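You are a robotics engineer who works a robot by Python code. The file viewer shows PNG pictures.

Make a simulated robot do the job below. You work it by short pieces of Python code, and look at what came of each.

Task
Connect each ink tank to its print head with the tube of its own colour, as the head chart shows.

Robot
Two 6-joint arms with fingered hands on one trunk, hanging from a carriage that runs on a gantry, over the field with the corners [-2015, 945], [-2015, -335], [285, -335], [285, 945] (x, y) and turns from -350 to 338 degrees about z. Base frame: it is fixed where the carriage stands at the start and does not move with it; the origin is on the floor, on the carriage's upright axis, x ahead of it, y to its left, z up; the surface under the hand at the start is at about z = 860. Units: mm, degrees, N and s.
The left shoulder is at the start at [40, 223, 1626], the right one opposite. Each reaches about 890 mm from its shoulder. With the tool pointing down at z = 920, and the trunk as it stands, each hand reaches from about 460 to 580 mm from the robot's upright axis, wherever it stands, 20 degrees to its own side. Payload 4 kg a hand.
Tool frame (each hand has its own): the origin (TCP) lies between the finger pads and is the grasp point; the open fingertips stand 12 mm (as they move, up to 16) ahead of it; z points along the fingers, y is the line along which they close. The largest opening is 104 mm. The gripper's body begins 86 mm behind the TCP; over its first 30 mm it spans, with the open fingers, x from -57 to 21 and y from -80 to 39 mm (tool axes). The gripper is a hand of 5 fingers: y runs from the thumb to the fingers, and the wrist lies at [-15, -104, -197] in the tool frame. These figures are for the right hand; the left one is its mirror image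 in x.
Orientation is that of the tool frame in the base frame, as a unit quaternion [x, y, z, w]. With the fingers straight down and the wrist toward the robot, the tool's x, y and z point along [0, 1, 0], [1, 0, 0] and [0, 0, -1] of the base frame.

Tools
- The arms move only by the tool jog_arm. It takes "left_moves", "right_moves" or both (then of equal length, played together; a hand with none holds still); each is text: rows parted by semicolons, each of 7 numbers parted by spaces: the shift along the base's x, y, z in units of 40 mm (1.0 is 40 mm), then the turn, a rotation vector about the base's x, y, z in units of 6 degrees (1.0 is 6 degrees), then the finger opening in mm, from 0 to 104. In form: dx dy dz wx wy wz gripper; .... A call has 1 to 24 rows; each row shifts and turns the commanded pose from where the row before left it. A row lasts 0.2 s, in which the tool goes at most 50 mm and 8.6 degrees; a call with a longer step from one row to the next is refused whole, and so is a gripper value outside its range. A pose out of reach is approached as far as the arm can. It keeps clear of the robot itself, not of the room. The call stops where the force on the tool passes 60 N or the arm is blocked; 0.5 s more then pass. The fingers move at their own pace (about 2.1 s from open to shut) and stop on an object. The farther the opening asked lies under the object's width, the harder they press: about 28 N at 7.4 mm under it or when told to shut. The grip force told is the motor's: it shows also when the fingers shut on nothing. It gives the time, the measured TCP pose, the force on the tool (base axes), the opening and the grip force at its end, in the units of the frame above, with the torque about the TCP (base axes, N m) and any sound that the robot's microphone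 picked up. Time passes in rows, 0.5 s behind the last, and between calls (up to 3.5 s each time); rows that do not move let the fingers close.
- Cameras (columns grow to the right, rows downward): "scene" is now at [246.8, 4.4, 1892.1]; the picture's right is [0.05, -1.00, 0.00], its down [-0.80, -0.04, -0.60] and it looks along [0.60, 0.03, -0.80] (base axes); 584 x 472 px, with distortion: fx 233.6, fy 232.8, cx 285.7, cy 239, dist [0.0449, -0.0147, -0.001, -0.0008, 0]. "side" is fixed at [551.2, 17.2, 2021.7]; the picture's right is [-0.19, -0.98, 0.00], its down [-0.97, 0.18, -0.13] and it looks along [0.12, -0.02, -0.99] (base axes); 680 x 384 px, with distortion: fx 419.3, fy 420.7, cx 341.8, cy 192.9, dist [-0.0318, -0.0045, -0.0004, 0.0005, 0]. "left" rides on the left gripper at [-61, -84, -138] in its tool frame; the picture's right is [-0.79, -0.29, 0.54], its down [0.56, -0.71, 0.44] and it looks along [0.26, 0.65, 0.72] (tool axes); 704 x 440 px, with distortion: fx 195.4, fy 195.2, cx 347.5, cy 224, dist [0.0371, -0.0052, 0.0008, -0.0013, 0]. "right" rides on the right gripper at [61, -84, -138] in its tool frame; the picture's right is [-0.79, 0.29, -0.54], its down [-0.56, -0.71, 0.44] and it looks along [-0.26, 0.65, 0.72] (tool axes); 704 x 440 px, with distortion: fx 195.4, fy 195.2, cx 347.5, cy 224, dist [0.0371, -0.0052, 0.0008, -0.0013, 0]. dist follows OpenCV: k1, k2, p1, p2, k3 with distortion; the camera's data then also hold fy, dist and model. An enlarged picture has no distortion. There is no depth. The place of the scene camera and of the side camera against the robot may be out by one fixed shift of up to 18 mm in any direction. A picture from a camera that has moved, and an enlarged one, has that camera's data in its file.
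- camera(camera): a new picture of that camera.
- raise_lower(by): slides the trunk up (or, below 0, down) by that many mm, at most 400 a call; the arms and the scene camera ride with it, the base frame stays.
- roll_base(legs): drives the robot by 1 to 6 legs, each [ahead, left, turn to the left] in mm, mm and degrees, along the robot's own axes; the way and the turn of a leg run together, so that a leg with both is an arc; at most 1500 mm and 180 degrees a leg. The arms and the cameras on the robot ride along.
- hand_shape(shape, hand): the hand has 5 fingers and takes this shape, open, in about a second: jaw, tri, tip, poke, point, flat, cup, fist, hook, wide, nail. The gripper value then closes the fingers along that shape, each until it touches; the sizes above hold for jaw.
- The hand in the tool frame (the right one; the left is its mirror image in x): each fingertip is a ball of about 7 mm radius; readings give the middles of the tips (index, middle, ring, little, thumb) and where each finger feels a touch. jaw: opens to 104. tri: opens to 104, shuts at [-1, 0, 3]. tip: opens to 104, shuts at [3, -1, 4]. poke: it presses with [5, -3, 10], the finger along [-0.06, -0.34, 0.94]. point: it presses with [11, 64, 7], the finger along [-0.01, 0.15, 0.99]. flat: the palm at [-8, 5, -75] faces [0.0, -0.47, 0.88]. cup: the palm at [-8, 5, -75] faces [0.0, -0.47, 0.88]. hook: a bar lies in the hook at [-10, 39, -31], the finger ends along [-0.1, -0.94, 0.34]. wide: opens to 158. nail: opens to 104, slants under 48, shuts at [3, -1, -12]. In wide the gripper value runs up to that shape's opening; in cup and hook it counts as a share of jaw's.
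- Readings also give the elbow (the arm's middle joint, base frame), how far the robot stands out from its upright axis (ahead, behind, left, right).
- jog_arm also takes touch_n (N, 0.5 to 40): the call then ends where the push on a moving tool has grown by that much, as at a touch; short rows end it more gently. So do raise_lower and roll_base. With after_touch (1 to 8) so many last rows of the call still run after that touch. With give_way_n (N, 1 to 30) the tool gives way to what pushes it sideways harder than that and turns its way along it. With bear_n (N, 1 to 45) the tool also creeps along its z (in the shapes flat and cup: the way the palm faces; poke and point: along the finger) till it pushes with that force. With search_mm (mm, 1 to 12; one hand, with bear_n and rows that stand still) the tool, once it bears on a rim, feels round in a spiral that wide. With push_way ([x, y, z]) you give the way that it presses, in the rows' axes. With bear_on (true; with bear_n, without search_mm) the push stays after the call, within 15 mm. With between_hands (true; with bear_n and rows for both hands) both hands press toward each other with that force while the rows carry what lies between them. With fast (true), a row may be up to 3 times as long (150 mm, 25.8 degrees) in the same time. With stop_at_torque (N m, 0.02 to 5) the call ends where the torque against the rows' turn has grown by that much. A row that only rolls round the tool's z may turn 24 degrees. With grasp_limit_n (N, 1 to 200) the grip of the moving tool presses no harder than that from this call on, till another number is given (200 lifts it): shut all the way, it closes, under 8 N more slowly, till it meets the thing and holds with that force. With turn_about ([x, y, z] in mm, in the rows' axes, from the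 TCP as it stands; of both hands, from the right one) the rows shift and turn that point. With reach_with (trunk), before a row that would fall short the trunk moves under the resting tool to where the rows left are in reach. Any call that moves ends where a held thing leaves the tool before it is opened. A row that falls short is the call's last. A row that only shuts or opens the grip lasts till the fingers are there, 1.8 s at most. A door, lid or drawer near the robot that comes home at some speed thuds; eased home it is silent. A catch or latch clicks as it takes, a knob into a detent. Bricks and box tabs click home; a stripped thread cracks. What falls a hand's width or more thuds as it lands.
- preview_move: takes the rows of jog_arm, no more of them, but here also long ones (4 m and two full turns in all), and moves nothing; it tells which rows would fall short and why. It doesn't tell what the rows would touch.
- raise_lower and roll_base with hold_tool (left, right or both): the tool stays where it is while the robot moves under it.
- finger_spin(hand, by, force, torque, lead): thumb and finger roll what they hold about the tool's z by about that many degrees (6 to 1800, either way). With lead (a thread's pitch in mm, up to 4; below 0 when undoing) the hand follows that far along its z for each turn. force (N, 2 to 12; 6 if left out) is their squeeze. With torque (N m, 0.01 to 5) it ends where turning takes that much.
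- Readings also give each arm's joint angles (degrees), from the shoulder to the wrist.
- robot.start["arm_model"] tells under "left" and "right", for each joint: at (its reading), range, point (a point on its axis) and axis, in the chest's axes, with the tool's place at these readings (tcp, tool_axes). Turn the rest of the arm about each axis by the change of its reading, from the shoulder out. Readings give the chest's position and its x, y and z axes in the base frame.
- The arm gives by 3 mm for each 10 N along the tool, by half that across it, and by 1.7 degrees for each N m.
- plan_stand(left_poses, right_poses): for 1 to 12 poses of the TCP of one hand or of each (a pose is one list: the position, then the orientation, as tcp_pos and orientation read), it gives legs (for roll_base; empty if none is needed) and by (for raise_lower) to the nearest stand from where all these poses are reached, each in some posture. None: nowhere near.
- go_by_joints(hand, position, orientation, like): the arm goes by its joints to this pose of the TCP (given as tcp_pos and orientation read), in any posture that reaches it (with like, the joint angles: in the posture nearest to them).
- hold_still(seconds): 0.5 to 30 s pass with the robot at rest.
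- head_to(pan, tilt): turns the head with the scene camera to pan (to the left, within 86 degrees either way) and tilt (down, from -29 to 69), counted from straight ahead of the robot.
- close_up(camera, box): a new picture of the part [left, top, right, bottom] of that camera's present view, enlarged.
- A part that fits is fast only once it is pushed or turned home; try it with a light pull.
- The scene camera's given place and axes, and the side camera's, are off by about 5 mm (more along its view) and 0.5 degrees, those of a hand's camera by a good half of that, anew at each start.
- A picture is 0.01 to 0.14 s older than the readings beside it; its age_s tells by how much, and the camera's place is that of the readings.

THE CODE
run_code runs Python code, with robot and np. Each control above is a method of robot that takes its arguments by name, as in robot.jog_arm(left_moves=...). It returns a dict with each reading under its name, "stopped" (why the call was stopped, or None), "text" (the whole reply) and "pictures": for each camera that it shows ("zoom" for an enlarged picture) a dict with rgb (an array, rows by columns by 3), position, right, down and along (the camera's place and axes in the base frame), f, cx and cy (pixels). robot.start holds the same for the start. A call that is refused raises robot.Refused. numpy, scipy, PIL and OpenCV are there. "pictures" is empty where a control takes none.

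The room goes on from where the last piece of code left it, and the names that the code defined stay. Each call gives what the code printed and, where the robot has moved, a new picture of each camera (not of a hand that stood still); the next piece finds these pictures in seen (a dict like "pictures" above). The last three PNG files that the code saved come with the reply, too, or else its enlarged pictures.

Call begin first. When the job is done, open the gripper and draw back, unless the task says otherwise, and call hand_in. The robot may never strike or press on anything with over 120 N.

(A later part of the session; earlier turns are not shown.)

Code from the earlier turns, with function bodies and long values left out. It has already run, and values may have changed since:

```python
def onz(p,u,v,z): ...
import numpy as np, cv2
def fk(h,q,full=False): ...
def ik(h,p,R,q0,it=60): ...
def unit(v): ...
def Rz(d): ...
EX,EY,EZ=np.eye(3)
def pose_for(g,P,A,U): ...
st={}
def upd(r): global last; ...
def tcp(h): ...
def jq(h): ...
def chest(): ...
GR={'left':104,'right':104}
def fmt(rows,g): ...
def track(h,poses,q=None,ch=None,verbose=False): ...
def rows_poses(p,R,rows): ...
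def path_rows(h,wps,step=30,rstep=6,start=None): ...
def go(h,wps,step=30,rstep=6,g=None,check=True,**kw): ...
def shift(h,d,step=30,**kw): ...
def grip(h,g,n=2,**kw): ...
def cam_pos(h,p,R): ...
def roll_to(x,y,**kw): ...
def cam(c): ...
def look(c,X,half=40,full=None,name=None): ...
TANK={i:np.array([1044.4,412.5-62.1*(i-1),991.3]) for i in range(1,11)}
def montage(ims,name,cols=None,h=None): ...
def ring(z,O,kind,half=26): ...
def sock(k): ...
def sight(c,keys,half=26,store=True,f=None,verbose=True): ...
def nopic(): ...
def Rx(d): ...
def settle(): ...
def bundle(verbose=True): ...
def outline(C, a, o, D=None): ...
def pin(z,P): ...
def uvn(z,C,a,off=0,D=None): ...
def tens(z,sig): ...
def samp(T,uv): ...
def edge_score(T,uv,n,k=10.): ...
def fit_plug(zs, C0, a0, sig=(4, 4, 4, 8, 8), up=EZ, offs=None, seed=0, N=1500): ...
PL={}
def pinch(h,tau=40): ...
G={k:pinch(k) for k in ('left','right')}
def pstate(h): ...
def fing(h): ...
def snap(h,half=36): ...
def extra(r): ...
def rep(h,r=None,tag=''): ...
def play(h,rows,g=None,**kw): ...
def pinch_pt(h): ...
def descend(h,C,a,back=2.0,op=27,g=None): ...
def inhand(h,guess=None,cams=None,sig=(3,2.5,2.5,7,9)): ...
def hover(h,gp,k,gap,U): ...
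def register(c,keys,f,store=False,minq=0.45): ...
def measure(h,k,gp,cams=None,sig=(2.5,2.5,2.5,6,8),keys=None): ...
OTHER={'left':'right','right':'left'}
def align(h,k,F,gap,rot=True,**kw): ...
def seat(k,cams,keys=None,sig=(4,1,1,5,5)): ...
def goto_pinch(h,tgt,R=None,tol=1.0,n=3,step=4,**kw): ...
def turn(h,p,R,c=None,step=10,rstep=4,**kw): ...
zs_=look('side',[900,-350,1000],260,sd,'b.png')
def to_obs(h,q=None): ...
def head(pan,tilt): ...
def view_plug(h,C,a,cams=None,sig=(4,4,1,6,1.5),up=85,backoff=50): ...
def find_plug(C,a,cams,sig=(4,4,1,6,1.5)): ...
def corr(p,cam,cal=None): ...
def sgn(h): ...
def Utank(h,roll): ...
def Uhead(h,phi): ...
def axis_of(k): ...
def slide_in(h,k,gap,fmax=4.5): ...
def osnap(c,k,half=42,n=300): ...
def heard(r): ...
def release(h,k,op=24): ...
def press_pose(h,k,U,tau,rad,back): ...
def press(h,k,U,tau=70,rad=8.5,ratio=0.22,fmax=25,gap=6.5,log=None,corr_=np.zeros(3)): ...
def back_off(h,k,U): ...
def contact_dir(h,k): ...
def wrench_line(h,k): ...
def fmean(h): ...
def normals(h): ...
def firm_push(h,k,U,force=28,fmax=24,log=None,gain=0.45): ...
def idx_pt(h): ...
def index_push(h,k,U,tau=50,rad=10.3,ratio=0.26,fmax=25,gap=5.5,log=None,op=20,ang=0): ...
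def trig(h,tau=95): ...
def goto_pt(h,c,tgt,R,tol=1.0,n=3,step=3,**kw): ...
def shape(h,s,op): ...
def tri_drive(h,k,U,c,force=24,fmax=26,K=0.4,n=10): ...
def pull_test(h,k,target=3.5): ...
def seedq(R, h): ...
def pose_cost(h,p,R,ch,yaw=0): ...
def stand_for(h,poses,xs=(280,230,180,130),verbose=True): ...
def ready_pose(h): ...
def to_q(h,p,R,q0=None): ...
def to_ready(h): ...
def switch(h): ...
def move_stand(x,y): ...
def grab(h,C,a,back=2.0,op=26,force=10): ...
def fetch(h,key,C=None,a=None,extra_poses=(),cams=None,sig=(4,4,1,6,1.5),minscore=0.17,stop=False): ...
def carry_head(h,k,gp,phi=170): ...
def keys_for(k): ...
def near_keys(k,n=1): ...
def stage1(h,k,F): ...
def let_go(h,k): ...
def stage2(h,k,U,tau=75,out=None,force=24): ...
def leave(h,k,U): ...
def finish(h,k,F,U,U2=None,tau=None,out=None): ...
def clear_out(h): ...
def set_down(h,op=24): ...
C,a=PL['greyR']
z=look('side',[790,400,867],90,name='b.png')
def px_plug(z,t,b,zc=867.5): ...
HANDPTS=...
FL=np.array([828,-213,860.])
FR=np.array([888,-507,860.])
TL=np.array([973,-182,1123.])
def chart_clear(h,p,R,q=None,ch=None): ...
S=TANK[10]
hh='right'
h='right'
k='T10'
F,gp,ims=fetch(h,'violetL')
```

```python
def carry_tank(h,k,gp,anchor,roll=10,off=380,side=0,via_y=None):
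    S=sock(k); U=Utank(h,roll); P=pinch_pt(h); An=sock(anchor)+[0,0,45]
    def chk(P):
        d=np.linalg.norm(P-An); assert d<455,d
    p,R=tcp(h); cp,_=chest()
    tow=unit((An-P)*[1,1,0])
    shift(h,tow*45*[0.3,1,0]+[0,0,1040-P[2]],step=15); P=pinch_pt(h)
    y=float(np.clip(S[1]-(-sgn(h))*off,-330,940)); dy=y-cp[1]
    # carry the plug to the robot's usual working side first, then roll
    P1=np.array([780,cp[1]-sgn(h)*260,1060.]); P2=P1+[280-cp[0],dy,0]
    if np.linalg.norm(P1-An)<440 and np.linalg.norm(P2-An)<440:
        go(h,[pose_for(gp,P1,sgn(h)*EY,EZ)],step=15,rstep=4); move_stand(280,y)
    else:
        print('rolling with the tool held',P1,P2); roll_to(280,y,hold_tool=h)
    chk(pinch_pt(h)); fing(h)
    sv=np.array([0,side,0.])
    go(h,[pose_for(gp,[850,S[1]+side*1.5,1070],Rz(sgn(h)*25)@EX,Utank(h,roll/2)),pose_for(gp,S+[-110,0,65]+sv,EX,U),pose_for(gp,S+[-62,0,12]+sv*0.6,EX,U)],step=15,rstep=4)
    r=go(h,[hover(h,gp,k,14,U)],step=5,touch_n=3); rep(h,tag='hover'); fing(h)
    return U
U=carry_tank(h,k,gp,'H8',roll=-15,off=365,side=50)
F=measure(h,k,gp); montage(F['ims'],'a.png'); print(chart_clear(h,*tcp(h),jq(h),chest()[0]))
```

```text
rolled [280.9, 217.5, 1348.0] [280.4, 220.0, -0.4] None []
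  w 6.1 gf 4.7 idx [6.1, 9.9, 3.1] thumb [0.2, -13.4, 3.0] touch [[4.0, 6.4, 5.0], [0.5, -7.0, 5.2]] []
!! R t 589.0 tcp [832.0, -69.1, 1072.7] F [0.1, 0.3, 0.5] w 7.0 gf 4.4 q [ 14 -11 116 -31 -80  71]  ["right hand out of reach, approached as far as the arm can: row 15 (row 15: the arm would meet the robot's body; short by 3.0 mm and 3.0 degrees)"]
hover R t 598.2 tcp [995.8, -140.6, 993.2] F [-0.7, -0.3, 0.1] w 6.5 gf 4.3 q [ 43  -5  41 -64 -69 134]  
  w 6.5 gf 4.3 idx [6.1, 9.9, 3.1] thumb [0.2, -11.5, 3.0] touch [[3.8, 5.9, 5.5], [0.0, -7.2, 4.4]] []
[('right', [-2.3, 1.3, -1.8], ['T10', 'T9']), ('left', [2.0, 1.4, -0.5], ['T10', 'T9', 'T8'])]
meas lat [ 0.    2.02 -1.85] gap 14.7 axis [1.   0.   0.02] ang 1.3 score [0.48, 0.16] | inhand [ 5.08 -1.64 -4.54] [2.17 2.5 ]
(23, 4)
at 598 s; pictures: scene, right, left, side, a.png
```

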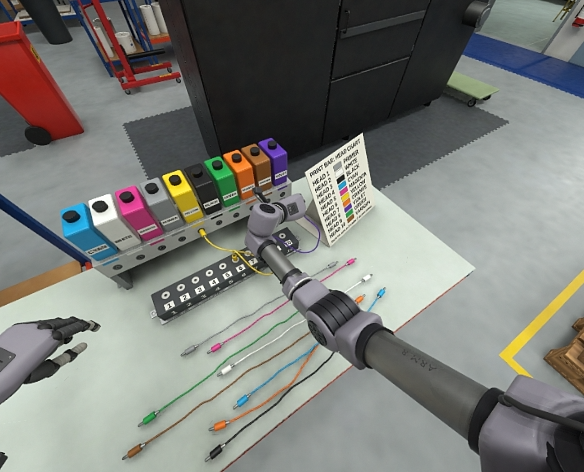

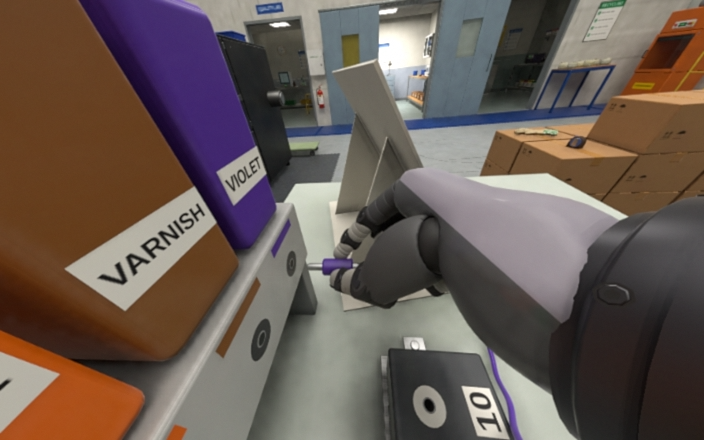

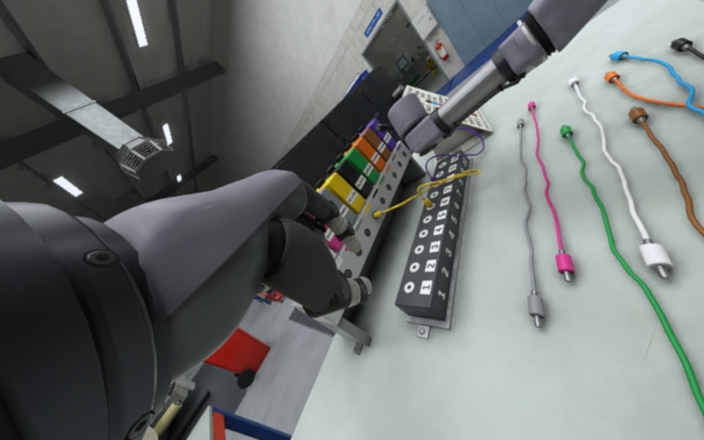

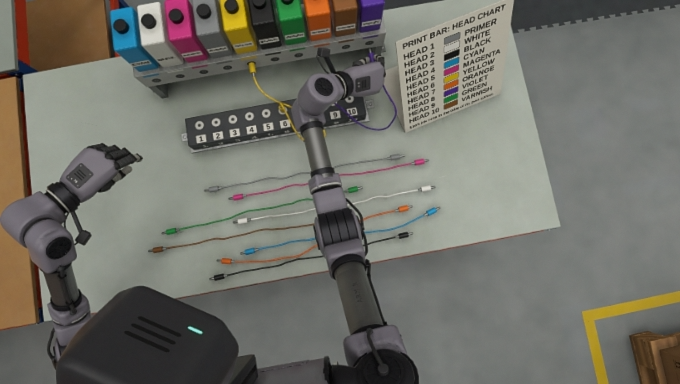

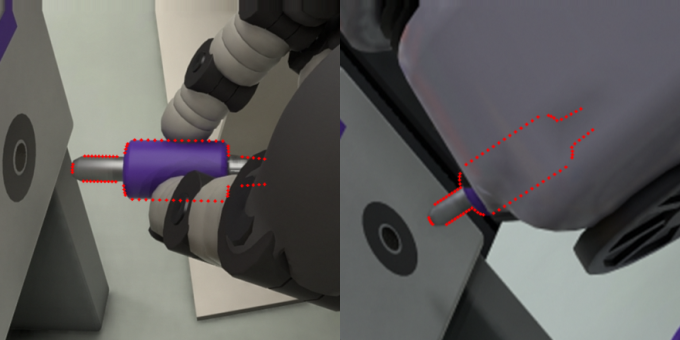

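```python
lib17=r'''
def play(h,rows,g=None,**kw):
    if g is not None: GR[h]=g
    for i in range(0,len(rows),24):
        r=upd(robot.jog_arm(**{h+'_moves':fmt(rows[i:i+24],GR[h])},**kw))
        s=r['stopped']
        if 'out of reach' in r['text'] or (s and 'changed by as much' not in s):
            rep(h,r,'!!'); raise RuntimeError('move cut short')
        if s: return r
    return r
def body_ok(qs): return not np.any((qs[:,1]<-9.5)&(qs[:,0]<35))
def go(h,wps,step=30,rstep=6,g=None,check=True,**kw):
    rows=path_rows(h,wps,step,rstep)
    if check:
        e,mm,qs=track(h,rows_poses(*tcp(h),rows))
        if e>3 or not body_ok(qs): print(np.round(qs[::max(1,len(qs)//8)])); raise RuntimeError(f'path not reachable e={e:.1f}')
    return play(h,rows,g,**kw)
CAMS=[None]
_measure=measure
def measure(h,k,gp,cams=None,**kw): return _measure(h,k,gp,cams=cams or CAMS[0],**kw)
_seat=seat
def seat(k,cams,**kw): return _seat(k,CAMS[0] or cams,**kw)
def stage1(h,k,F):
    for i in range(3):
        align(h,k,F,4 if i==0 else 3); F=measure(h,k,F['g'],sig=(2,2,2,4,5))
        if np.linalg.norm(F['lat'])<1.1 and F['ang']<3.5: break
    ims=list(F['ims'])
    if np.linalg.norm(F['lat'])>1.5 or sorted(F['score'])[-2]<0.11: montage(ims,'a.png'); raise RuntimeError('not aligned')
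    if k[0]=='T': print('  cam x %.0f'%(cam_pos(h,*tcp(h))[0]+F['gap']+10)); assert cam_pos(h,*tcp(h))[0]+F['gap']+10<1026
    A=axis_of(k); p0=tcp(h)[0]; slide_in(h,k,F['gap'],fmax=5.5); depth=(tcp(h)[0]-p0)@A-F['gap']
    ims+=[osnap(h,k)]; montage(ims,'a.png',4,h=240)
    return depth,ims
'''
exec(lib17)
CAMS[0]=['right','left','side']
finish(h,k,F,U,U2=Utank(h,-6),tau=67,out=np.array([-45,45,50.]))
CAMS[0]=None
```

```text
[('right', [-1.4, 0.9, -1.7], ['T10', 'T9']), ('left', [1.9, 1.4, -0.6], ['T10', 'T9', 'T8']), ('side', [0.1, 0.0, 0.0], ['T10', 'T9'])]
meas lat [ 0.   -0.25 -0.18] gap 2.7 axis [ 1. -0.  0.] ang 0.3 score [0.41, 0.07, 0.15] | inhand [ 4.04 -1.07 -4.59] [2.18 2.89]
  cam x 1005
in R t 601.2 tcp [1014.8, -141.9, 994.5] F [-1.2, 0.0, 0.6] w 6.5 gf 4.6 q [ 50  -5  29 -65 -68 138]  
in R t 602.4 tcp [1017.3, -142.1, 996.6] F [-3.3, -0.3, 0.0] w 5.8 gf 10.1 q [ 51  -5  28 -65 -68 139]  
in R t 603.4 tcp [1018.8, -142.3, 995.8] F [-3.6, -0.5, 0.8] w 5.2 gf 10.0 q [ 52  -5  26 -65 -68 140]  
in R t 604.8 tcp [1020.0, -141.6, 995.7] F [-3.0, 0.0, 0.4] w 5.2 gf 10.3 q [ 52  -5  25 -65 -67 140] touch row 3  
  travel [11.9  1.1  0. ] depth~9.2
  w 5.2 gf 10.3 idx [6.1, 9.9, 3.1] thumb [-0.8, -10.0, 2.3] touch [[4.0, 5.9, 5.9], [0.4, -4.1, 4.2]] []
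T10 shoulder gap 6.2 lat [ 0.   -0.39 -0.63] axis [1.   0.02 0.03] [0.52, 0.12, 0.33]
  at grip [ 0.41 -0.9   0.25] [-0.1, -0.4, 0.8] None
  soft fa -0.1 fu -0.4 ft 0.5 | back 23.8 u 0.5 t 0.9 | Mu 52 Mt 34 | th [-0.5, -12.5, 2.6] touch xx--x gf 7  
  firm fa -0.3 fu -0.0 ft 0.3 | back 23.7 u 0.5 t 0.7 | Mu 20 Mt -9 | th [0.2, -12.5, 2.5] touch xx--x gf 17  
  push fa 7.4 fu 2.5 ft -1.0 | back 23.2 u -2.3 t 0.6 | Mu -44 Mt -23 | th [0.2, -12.5, 2.5] touch xx--x gf 24  
  push fa 12.5 fu 3.5 ft 0.2 | back 20.9 u -0.8 t 0.3 | Mu 52 Mt -78 | th [-0.8, -11.7, 2.1] touch xx--x gf 24  
  push fa 16.2 fu 4.7 ft 0.1 | back 19.3 u -0.8 t 1.4 | Mu 35 Mt -106 | th [-0.8, -11.7, 2.1] touch xx--x gf 24  
  push fa 12.6 fu 0.9 ft -0.9 | back 16.3 u -0.1 t 1.3 | Mu 8 Mt -34 | th [-0.8, -11.7, 2.1] touch xx--x gf 24 ['heard: snap'] 
  pull fa 5.6 ;  pull fa -4.5 ;
T10 shoulder gap 0.0 lat [ 0.   -0.11 -0.01] axis [1.   0.01 0.  ] [0.13, 0.42, 0.39]
left R t 637.1 tcp [980.4, -136.6, 1066.6] F [0.3, 0.1, -0.1] w 28.8 gf 0.0 q [ 25  -2  73 -63 -46 134]
at 640 s; pictures: scene, right, side, a.png
```

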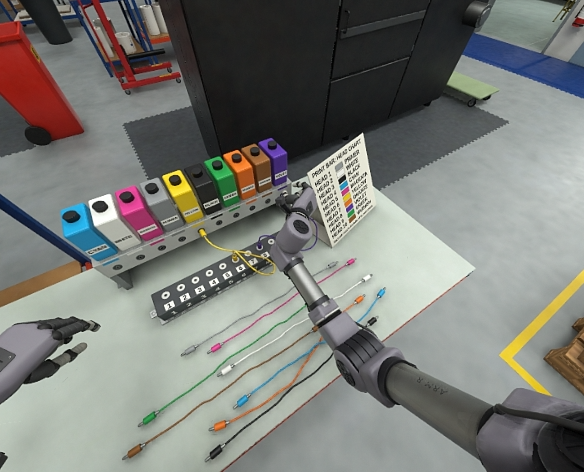

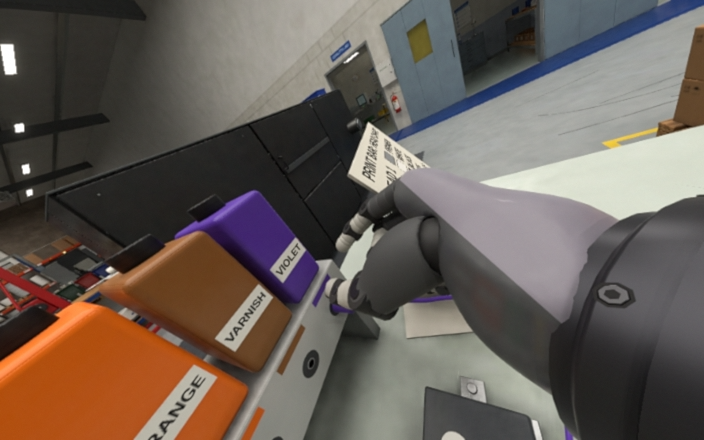

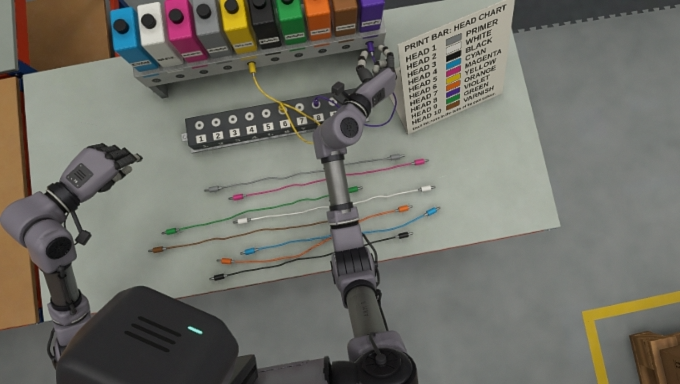

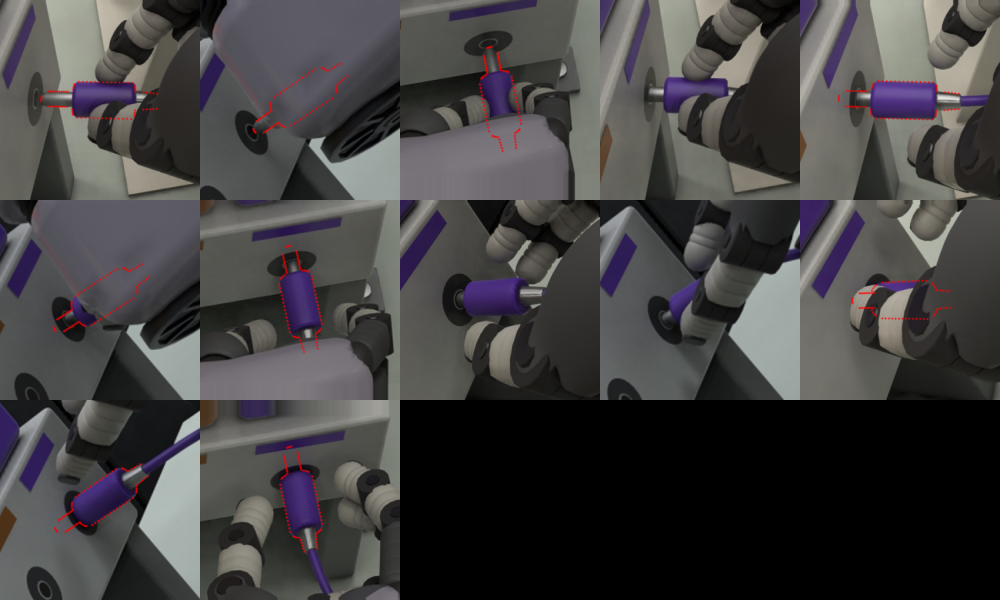

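```python
r=shift(h,[-10,45,20],step=8,touch_n=4); rep(h)
roll_to(280,330,hold_tool=h)
shift(h,[-80,30,25],step=20); to_ready(h)
zc2=look('side',[900,-350,1000],260,name='a.png')
montage([zs_['rgb'],zc2['rgb']],'a.png',1); print(zs_['cx'],zc2['cx'],zs_['cy'],zc2['cy'],zs_['f'],zc2['f'])
```

```text
R t 642.7 tcp [971.1, -92.1, 1089.4] F [-1.0, 0.0, -0.7] w 26.3 gf 0.1 q [ 24  -8  78 -66 -50 130]  
rolled [279.0, 331.0, 1347.8] [282.1, 329.7, -0.8] None []
obs R t 650.6 tcp [787.5, 96.3, 1084.6] F [0.3, 0.5, 0.8] w 26.3 gf 0.1 q [ 13  21 126  42 -89  49]  
80.9 80.9 409.7 409.7 878.9 878.9
at 651 s; pictures: scene, right, left, side, a.png
```

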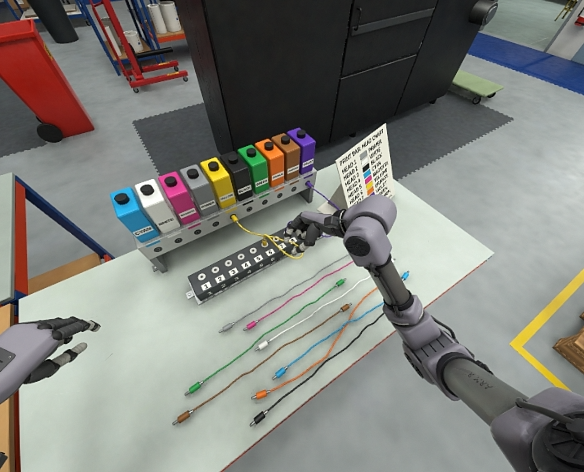

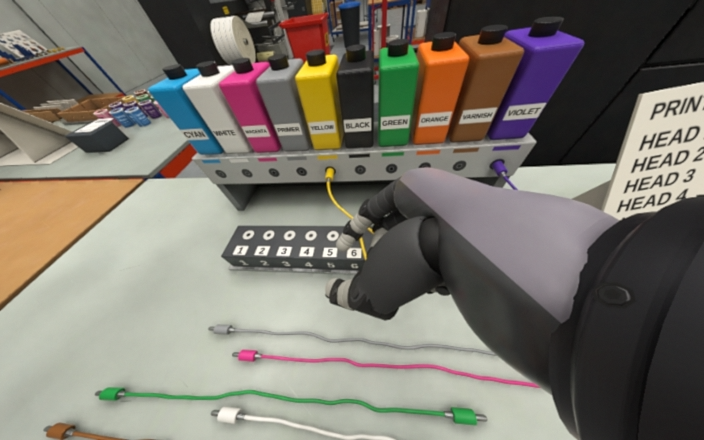

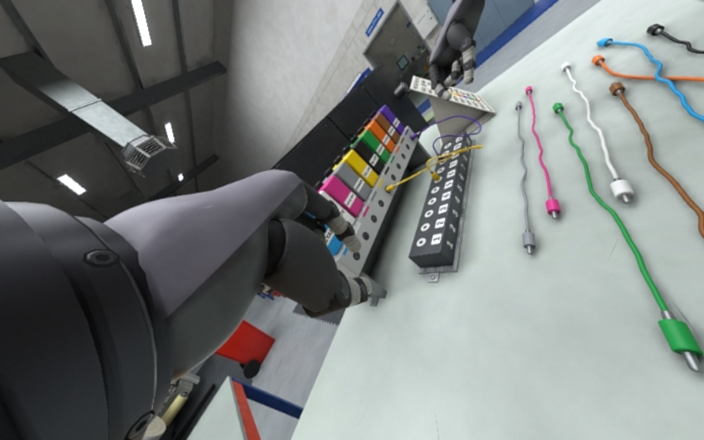

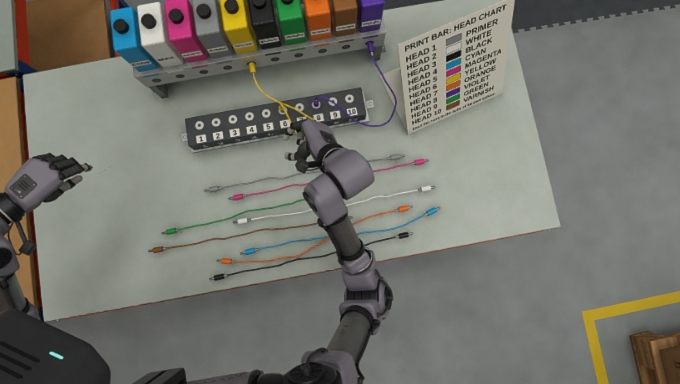

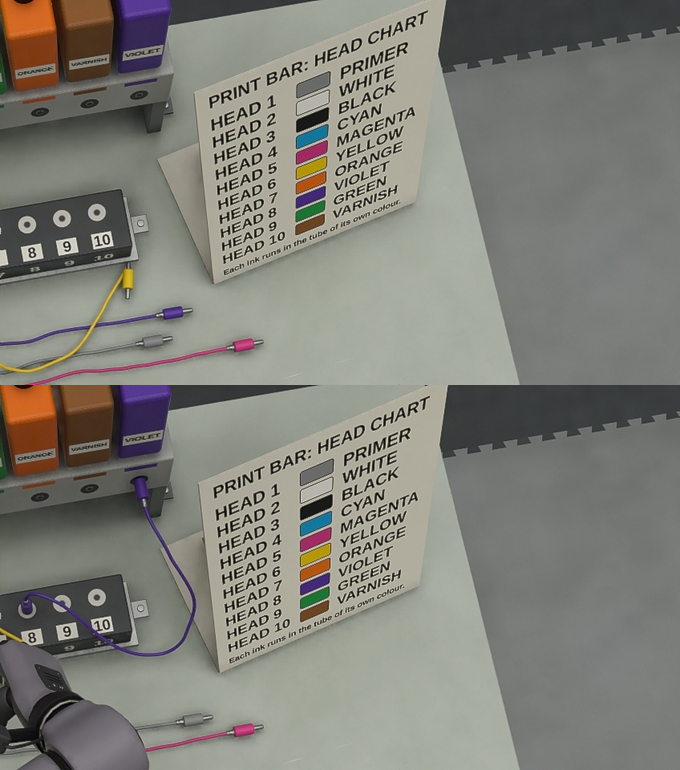

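```python
def carry_head(h,k,gp,phi=170,final=True,via=None):
    U=Uhead(h,phi); S=sock(k); P=pinch_pt(h); p,R=tcp(h)
    poses=[hover(h,gp,k,14,U),pose_for(trig(h,75),S+[0,0,25],-EZ,Uhead(h,min(phi,155))),pose_for(gp,[850,S[1],1060],-EZ,U)]
    x,y=stand_for(h,poses,xs=(280,))
    shift(h,[max(0,720-P[0])*0.5,0,1030-P[2]],step=15)
    move_stand(x,y)
    go(h,[pose_for(gp,[850,S[1],1060],-EZ,U),hover(h,gp,k,95,U)],step=15,rstep=4)
    if final: drop_in(h,k,gp,U,via)
    return U
def drop_in(h,k,gp,U,via=None):
    p,R=hover(h,gp,k,14,U)
    if via is not None:
        v=np.array(via,float); go(h,[(p+v+[0,0,70],R)],step=10); r=go(h,[(p+v,R),(p,R)],step=5,touch_n=3)
    else: r=go(h,[(p,R)],step=5,touch_n=3)
    rep(h,tag='hover'); fing(h)
h='left'; k='H9'
F,gp,ims=fetch(h,'greenR')
if gp is not None:
    U=carry_head(h,k,gp,final=False); fing(h)
    montage([look(c,sock(k)+[0,0,30],95)['rgb'] for c in ('left','right')],'b.png',2,h=330)
```

```text
obs R t 654.2 tcp [797.8, 97.2, 1122.5] F [0.6, 0.4, -0.7] w 26.3 gf 0.1 q [ 14  33 126  67 -71 -27]  
stand 1.3 230 -229 [[-7, 6, 110, 29, -62, 28], [-7, 22, 122, 38, -67, 41]]
obs L t 659.5 tcp [788.4, 565.8, 1085.3] F [-0.1, 0.0, 0.5] w 25.4 gf 0.1 q [ 12  25 126  44 -87  51]  
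rolled [231.8, -215.7, 1348.4] [230.6, -217.3, -0.5] None []
plug [691.65 -39.59 866.73] dir -87.4 pitch 0.1 score [0.54, 0.58] off [-0.52 -0.78]
down L t 669.1 tcp [692.1, -33.2, 869.6] F [-0.1, 0.2, 1.1] w 26.8 gf 0.0 q [ -7   4 111  27 -62  28] touch row 10 
  pinch-C [ 0.8  -0.69  2.54]
  w 26.8 gf 0.0 idx [-6.9, 18.8, 3.8] thumb [-0.2, -21.5, 4.0] touch [None, [4.8, -22.6, 11.7]] []
  w 11.0 gf 4.7 idx [-5.8, 10.7, 4.6] thumb [-0.1, -13.3, 2.9] touch [[-4.9, 5.7, 3.8], [-2.3, -6.7, 3.7]] []
inhand dC(a,lat,u) [ 1.99  1.33 -4.67] yaw,pitch [-3.01  2.74] score [0.46, 0.52] off [-1.34 -0.91]
stand 0.4 232 -216 [[23, 2, 84, 44, -49, -97], [46, -1, 57, 27, -74, -70], [15, 1, 115, 34, -66, -80]]
  w 10.0 gf 4.7 idx [-5.8, 10.7, 4.6] thumb [-1.7, -13.7, 3.3] touch [[-4.5, 6.0, 4.3], [-1.4, -8.0, 4.9]] []
at 685 s; pictures: scene, right, left, side, a.png, b.png
```

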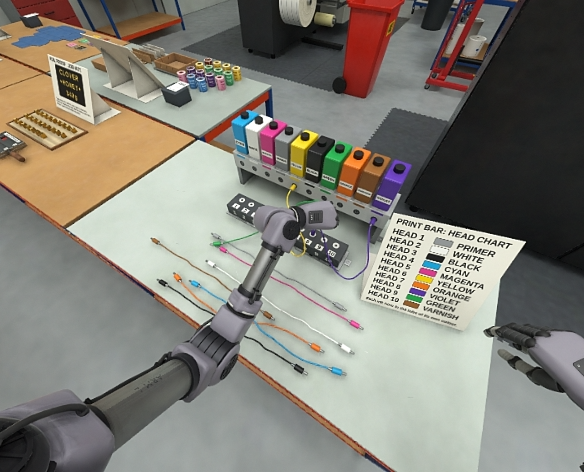

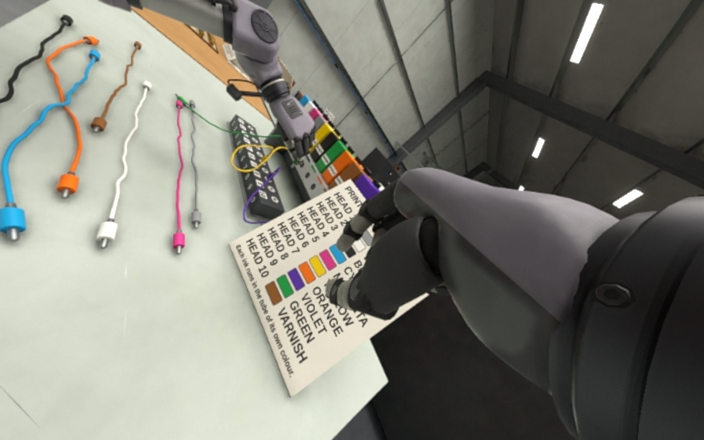

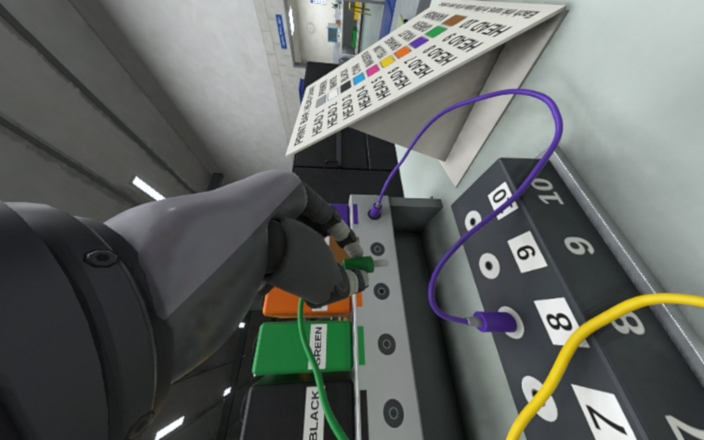

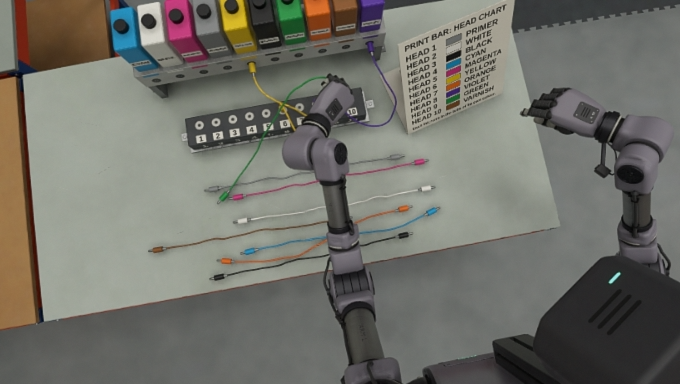

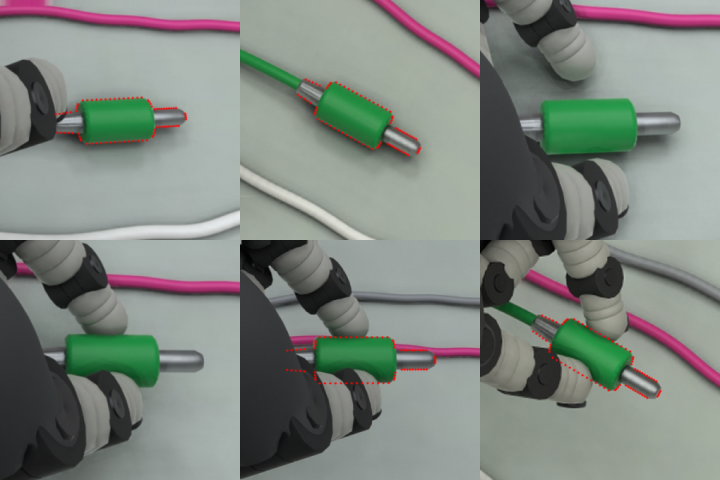

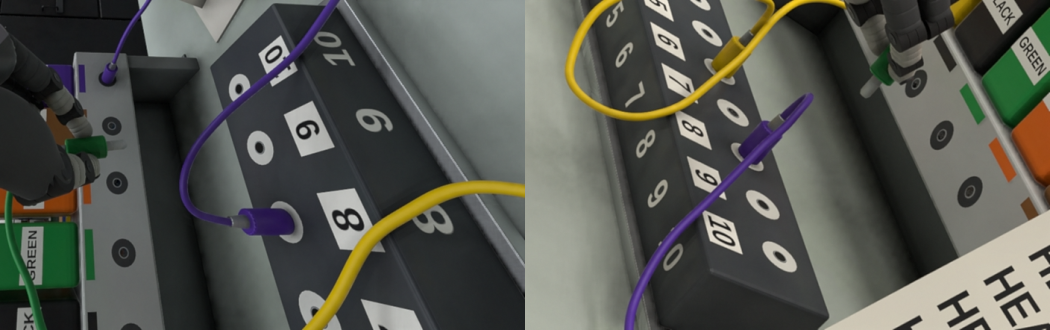

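```python
drop_in(h,k,gp,U,via=[16,0,0])
F=measure(h,k,gp); montage(F['ims']+[osnap('left',k,70,340)],'a.png')
```

```text
hover L t 689.3 tcp [926.2, -24.8, 961.9] F [0.3, -0.5, 0.6] w 9.6 gf 4.4 q [ 23   2  85  44 -49 -97]  
  w 9.6 gf 4.4 idx [-5.8, 10.7, 4.6] thumb [1.2, -13.3, 2.4] touch [[-5.8, 5.1, 3.5], [-0.1, -7.1, 4.3]] []
[('left', [1.0, 1.0, 0.3], ['H9', 'H10', 'H7']), ('right', [1.2, -0.6, 0.1], ['H9', 'H10', 'H7'])]
meas lat [-4.18  1.27  0.  ] gap 14.5 axis [-0.07  0.01 -1.  ] ang 4.2 score [0.4, 0.28] | inhand [ 1.31  1.92 -3.16] [-4.12  6.92]
at 689 s; pictures: scene, left, side, a.png
```

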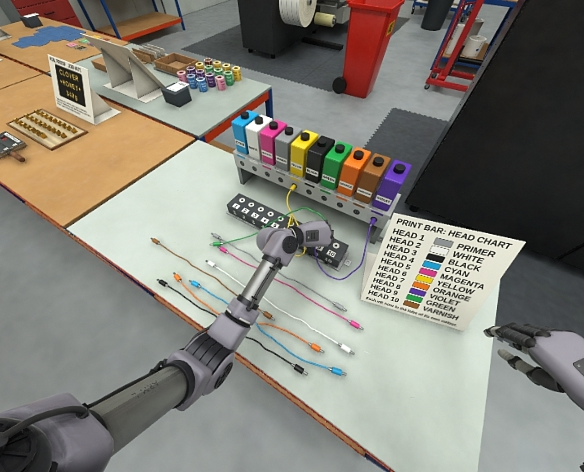

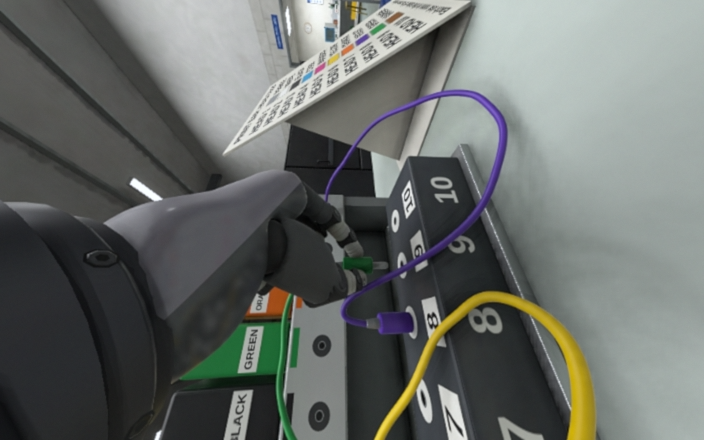

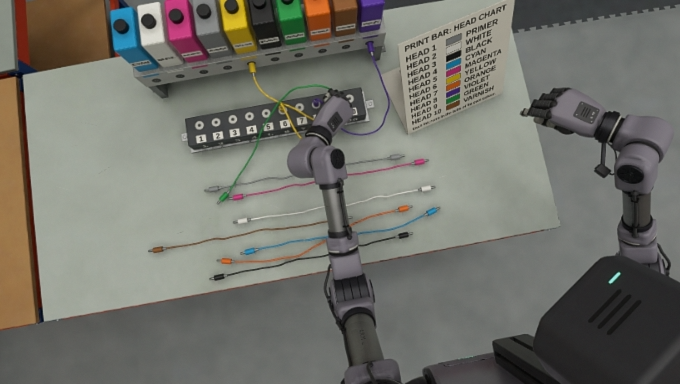

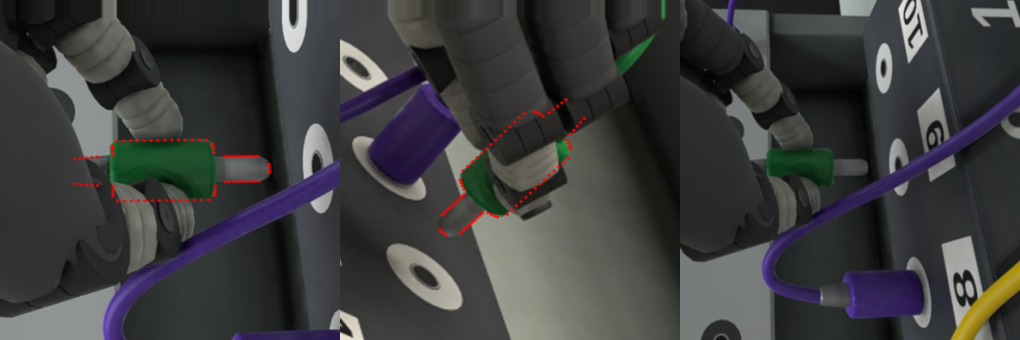

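```python
finish(h,k,F,U,U2=Uhead(h,165))
clear_out(h)
z=look('side',[760,300,867],100,name='b.png')
```

```text
[('left', [0.3, 0.7, -0.7], ['H9', 'H10', 'H7']), ('right', [1.3, -0.6, 0.2], ['H9', 'H10', 'H7'])]
meas lat [0.3  0.13 0.  ] gap 5.2 axis [-0.  0. -1.] ang 0.1 score [0.35, 0.28] | inhand [ 1.02  1.46 -4.73] [-4.35  6.82]
in L t 692.1 tcp [930.1, -25.6, 945.4] F [0.4, -0.6, 1.8] w 9.2 gf 4.8 q [  22    3   82   51  -43 -105]  
in L t 693.3 tcp [928.5, -26.5, 940.7] F [-0.6, -1.3, 4.7] w 7.7 gf 10.0 q [  22    3   81   52  -42 -106]  
in L t 694.1 tcp [928.6, -26.8, 940.1] F [-0.9, -2.4, 6.0] w 7.8 gf 9.9 q [  22    3   81   52  -42 -106]  
  travel [  1.1  -0.6 -12.9] depth~7.7
  w 7.8 gf 9.9 idx [-5.8, 10.7, 4.6] thumb [2.6, -9.6, 2.1] touch [[-3.9, 6.7, 4.7], [2.0, -5.1, 4.3]] []
H9 shoulder gap 10.5 lat [ 1.49 -0.1   0.  ] axis [-0.09  0.   -1.  ] [0.45, 0.24]
Traceback (most recent call last):
  File "code78", line 1, in <module>
    finish(h,k,F,U,U2=Uhead(h,165))
    ~~~~~~^^^^^^^^^^^^^^^^^^^^^^^^^
RuntimeError: not resting in socket
at 698 s; pictures: scene, left, side, a.png
```

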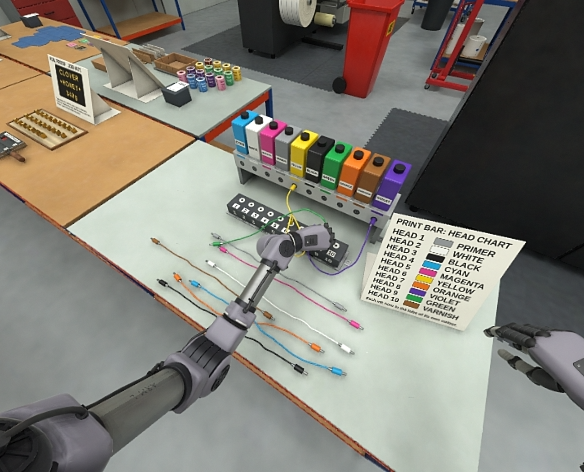

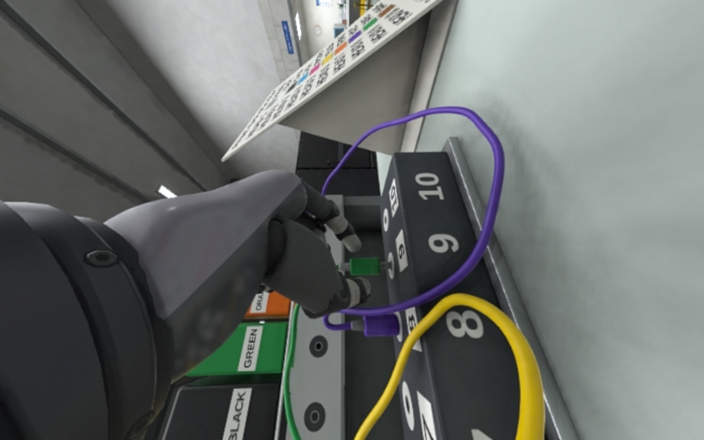

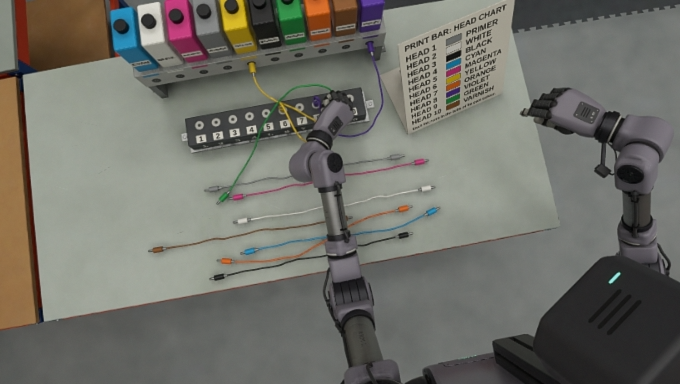

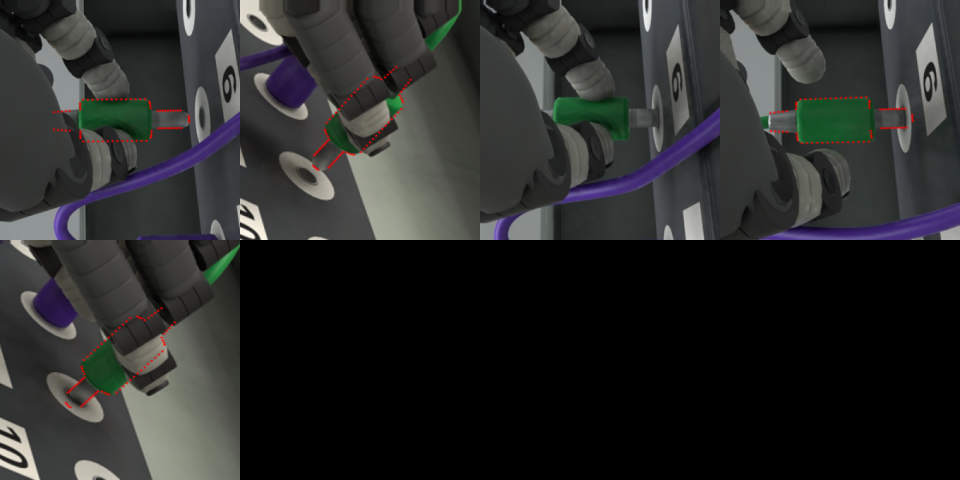

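```python
def deepen(h,k,Fs,U,force=9):
    A=axis_of(k); S=sock(k); p,R=tcp(h); P=Fs['C']-2*Fs['a']
    print('  regrip',goto_pinch(h,P,R,tol=1.0,step=3))
    grip(h,0,n=3,grasp_limit_n=force); grip(h,0,n=2); fing(h); p0=pinch_pt(h); need=-(Fs['C']+13*Fs['a']-S)@A-5.5
    for i in range(7):
        F=np.array(st[h+'_force']); M=wrench_line(h,k); fa=-F@A; adv=(pinch_pt(h)-p0)@A
        print('  deepen fa %.1f'%fa,'lat',F+fa*A,'M',M.round(),'adv %.1f of %.1f'%(adv,need))
        if fa>7 or adv>need+4: break
        q=pinch_pt(h)-S; q-=A*(q@A)
        shift(h,A*2.5+np.clip(-0.3*np.cross(M,A)/28-0.25*q,-1.2,1.2),step=1)
    let_go(h,k); return seat(k,[h,OTHER[h]])
Fs=seat(k,[h,OTHER[h]])
Fs=deepen(h,k,Fs,U); montage(Fs['ims'],'a.png')
```

```text
H9 shoulder gap 10.4 lat [ 1.09 -0.02  0.  ] axis [-0.1   0.01 -1.  ] [0.43, 0.24]
  regrip [-0.06  0.61  2.74]
  w 10.6 gf 8.4 idx [-6.8, 11.7, 3.9] thumb [0.9, -12.0, 2.7] touch [[-5.9, 8.1, 2.9], [-0.6, -6.4, 1.7]] []
  deepen fa 0.3 lat [ 0.5 -0.9  0. ] M [73. 18.  0.] adv 0.0 of 4.9
  deepen fa 2.5 lat [ 0.2 -0.5  0. ] M [48. -9.  0.] adv 2.6 of 4.9
  deepen fa 4.5 lat [ 0.7 -0.8  0. ] M [ 1. 13.  0.] adv 4.8 of 4.9
  deepen fa 5.7 lat [0.6 0.5 0. ] M [-27. -34.   0.] adv 4.5 of 4.9
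  deepen fa 6.6 lat [ 0.2 -0.6  0. ] M [-8.  9.  0.] adv 6.0 of 4.9
  deepen fa 6.4 lat [-0.4  0.8  0. ] M [-31.  -1.   0.] adv 8.5 of 4.9
  deepen fa 6.0 lat [ 0.  -1.3  0. ] M [ 17. -23.   0.] adv 10.9 of 4.9
H9 shoulder gap 6.7 lat [-0.5 -0.4  0. ] axis [ 0.04  0.02 -1.  ] [0.42, 0.2]
at 712 s; pictures: scene, left, side, a.png
```

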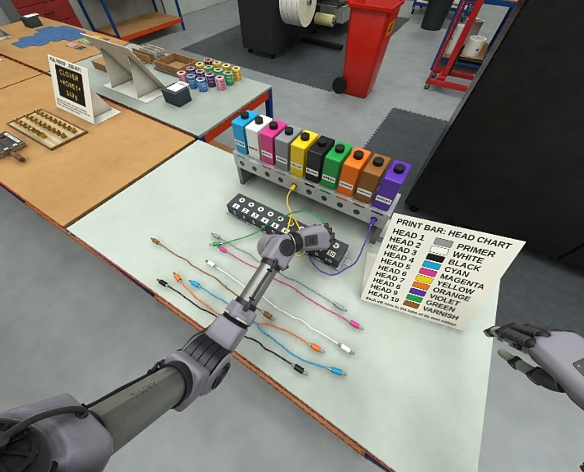

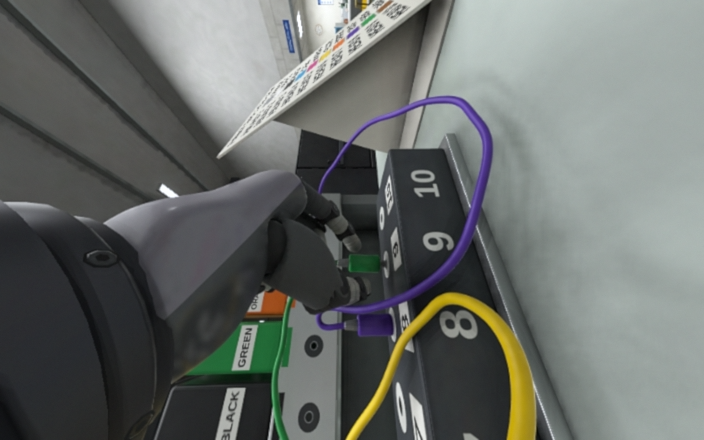

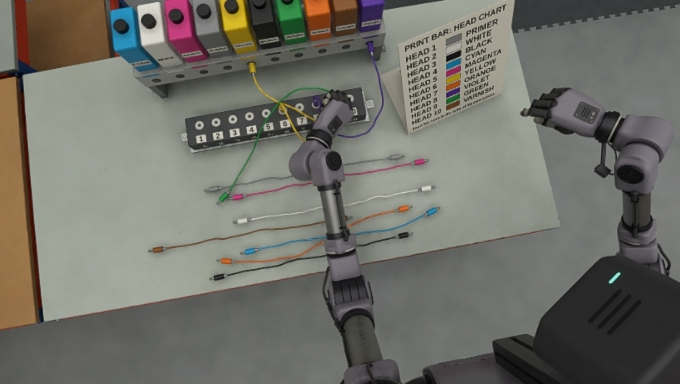

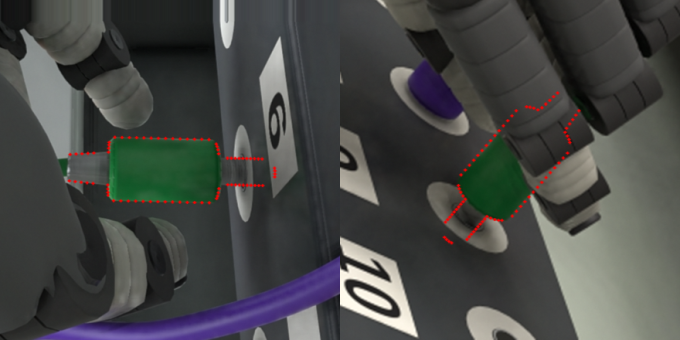

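```python
lib18=r'''
def slide_in(h,k,gap,fmax=7):
    A=axis_of(k); p0=tcp(h)[0]; out=[]
    r=shift(h,A*(gap+4),step=1.5,touch_n=4)
    for i in range(6):
        F=np.array(st[h+'_force']); f=-F@A; dep=(tcp(h)[0]-p0)@A-gap; out.append('%.1f:%.1fN'%(dep,f))
        if f>fmax or dep>12.5 or (f>5.5 and dep>10.5): break
        lat=np.clip(-0.3*np.cross(wrench_line(h,k),A)/30,-0.8,0.8) if dep>3 else 0
        r=shift(h,A*2.5+lat,step=1.2)
    print('  in',out)
def gap_of(k,Fs): return -(Fs['C']+13*Fs['a']-sock(k))@axis_of(k)
def finish2(h,k,U2,tau=None,out=None,ims=None):
    ims=ims or []
    ok,i2=stage2(h,k,U2,tau or (75 if k[0]=='H' else 67),out); ims+=i2; montage(ims,'a.png',4,h=240)
    if not ok: raise RuntimeError('no snap')
    Fs=leave(h,k,U2); ims+=Fs['ims']; montage(ims[:2]+ims[-4:],'a.png',6,h=170)
def finish(h,k,F,U,U2=None,tau=None,out=None):
    depth,ims=stage1(h,k,F)
    if depth<6: raise RuntimeError('too shallow')
    let_go(h,k); Fs=seat(k,[h,OTHER[h]]); ims+=Fs['ims']; montage(ims,'a.png',4,h=240)
    d=gap_of(k,Fs)
    if 8.7<d<12 and max(Fs['score'])>0.25: Fs=deepen(h,k,Fs,U); d=gap_of(k,Fs); ims+=Fs['ims']; montage(ims,'a.png',4,h=240)
    if not 3<d<9 or max(Fs['score'])<0.15: raise RuntimeError('not resting in socket')
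    finish2(h,k,U if U2 is None else U2,tau,out,ims)
def tri_drive(h,k,U,c,force=24,fmax=27,K=0.4,n=10):
    A=axis_of(k); U=unit(U-A*(A@U)); T=np.cross(A,U); ok=False; S=sock(k); log=[]
    def show(tag,r):
        F=np.array(st[h+'_force']); p,R=tcp(h); q=p+R@c-S; M=wrench_line(h,k); ft=st[h+'_fingertips']; t=last.get(h+'_touch') or [None]*5
        log.append('  %s fa %.1f fu %.1f ft %.1f | back %.1f u %.1f t %.1f | Mu %.0f Mt %.0f | th %s touch %s gf %.0f %s %s'%(tag,-F@A,F@U,F@T,-q@A,q@U,q@T,M@U,M@T,ft[4],''.join('x' if x else '-' for x in t),st[h+'_grip_force'],heard(r) or '',r['stopped'] or '')); return F,M,q
    r=grip(h,0,n=3,grasp_limit_n=10); r=grip(h,0,n=2); F,M,q=show('soft',r)
    r=grip(h,0,n=3,grasp_limit_n=force); F,M,q=show('firm',r)
    try:
      for i in range(n):
        dF=np.cross(M,A)/28
        d=np.clip(-K*dF,-2,2)+A*(4.0 if -F@A<8 else 3.0)
        r=shift(h,d,step=1.5); F,M,q=show('push',r)
        if any('snap' in x for x in heard(r)): ok=True; break
        if -F@A>fmax or q@A>-10 or np.linalg.norm(F-A*(F@A))>12 or r['stopped']: break
    finally: print('\n'.join(log[-2:] if ok else log))
    return ok
'''
exec(lib18)
finish2(h,k,Uhead(h,165))
clear_out(h)
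z=look('side',[760,300,867],100,name='b.png')
```

```text
at grip [ 0.69  0.22 -0.13] [0.6, -0.6, 0.7] None
  push fa 11.8 fu 2.7 ft 0.9 | back 20.2 u -1.7 t 1.5 | Mu 71 Mt 8 | th [0.4, -9.0, 2.9] touch xx--x gf 24  
  push fa 8.7 fu 2.7 ft 0.5 | back 17.1 u -1.5 t 1.6 | Mu 0 Mt -13 | th [0.4, -9.0, 2.9] touch xx--x gf 24 ['heard: snap'] 
  pull fa 2.3 ;  pull fa -0.2 ;  pull fa 0.3 ;  pull fa -1.2 ;  pull fa -3.5 ;
H9 shoulder gap 0.2 lat [-0.36 -0.01  0.  ] axis [ 0.03  0.01 -1.  ] [0.42, 0.4]
left L t 739.8 tcp [930.5, -22.9, 1041.8] F [-0.6, 0.5, -0.8] w 26.6 gf 0.0 q [ 52   1  63  33 -91 -73]  
obs L t 748.0 tcp [742.2, 16.0, 1084.7] F [0.2, 0.2, -0.1] w 25.8 gf 0.0 q [ 12  24 126  43 -88  50]
at 748 s; pictures: scene, left, side, a.png, b.png
```

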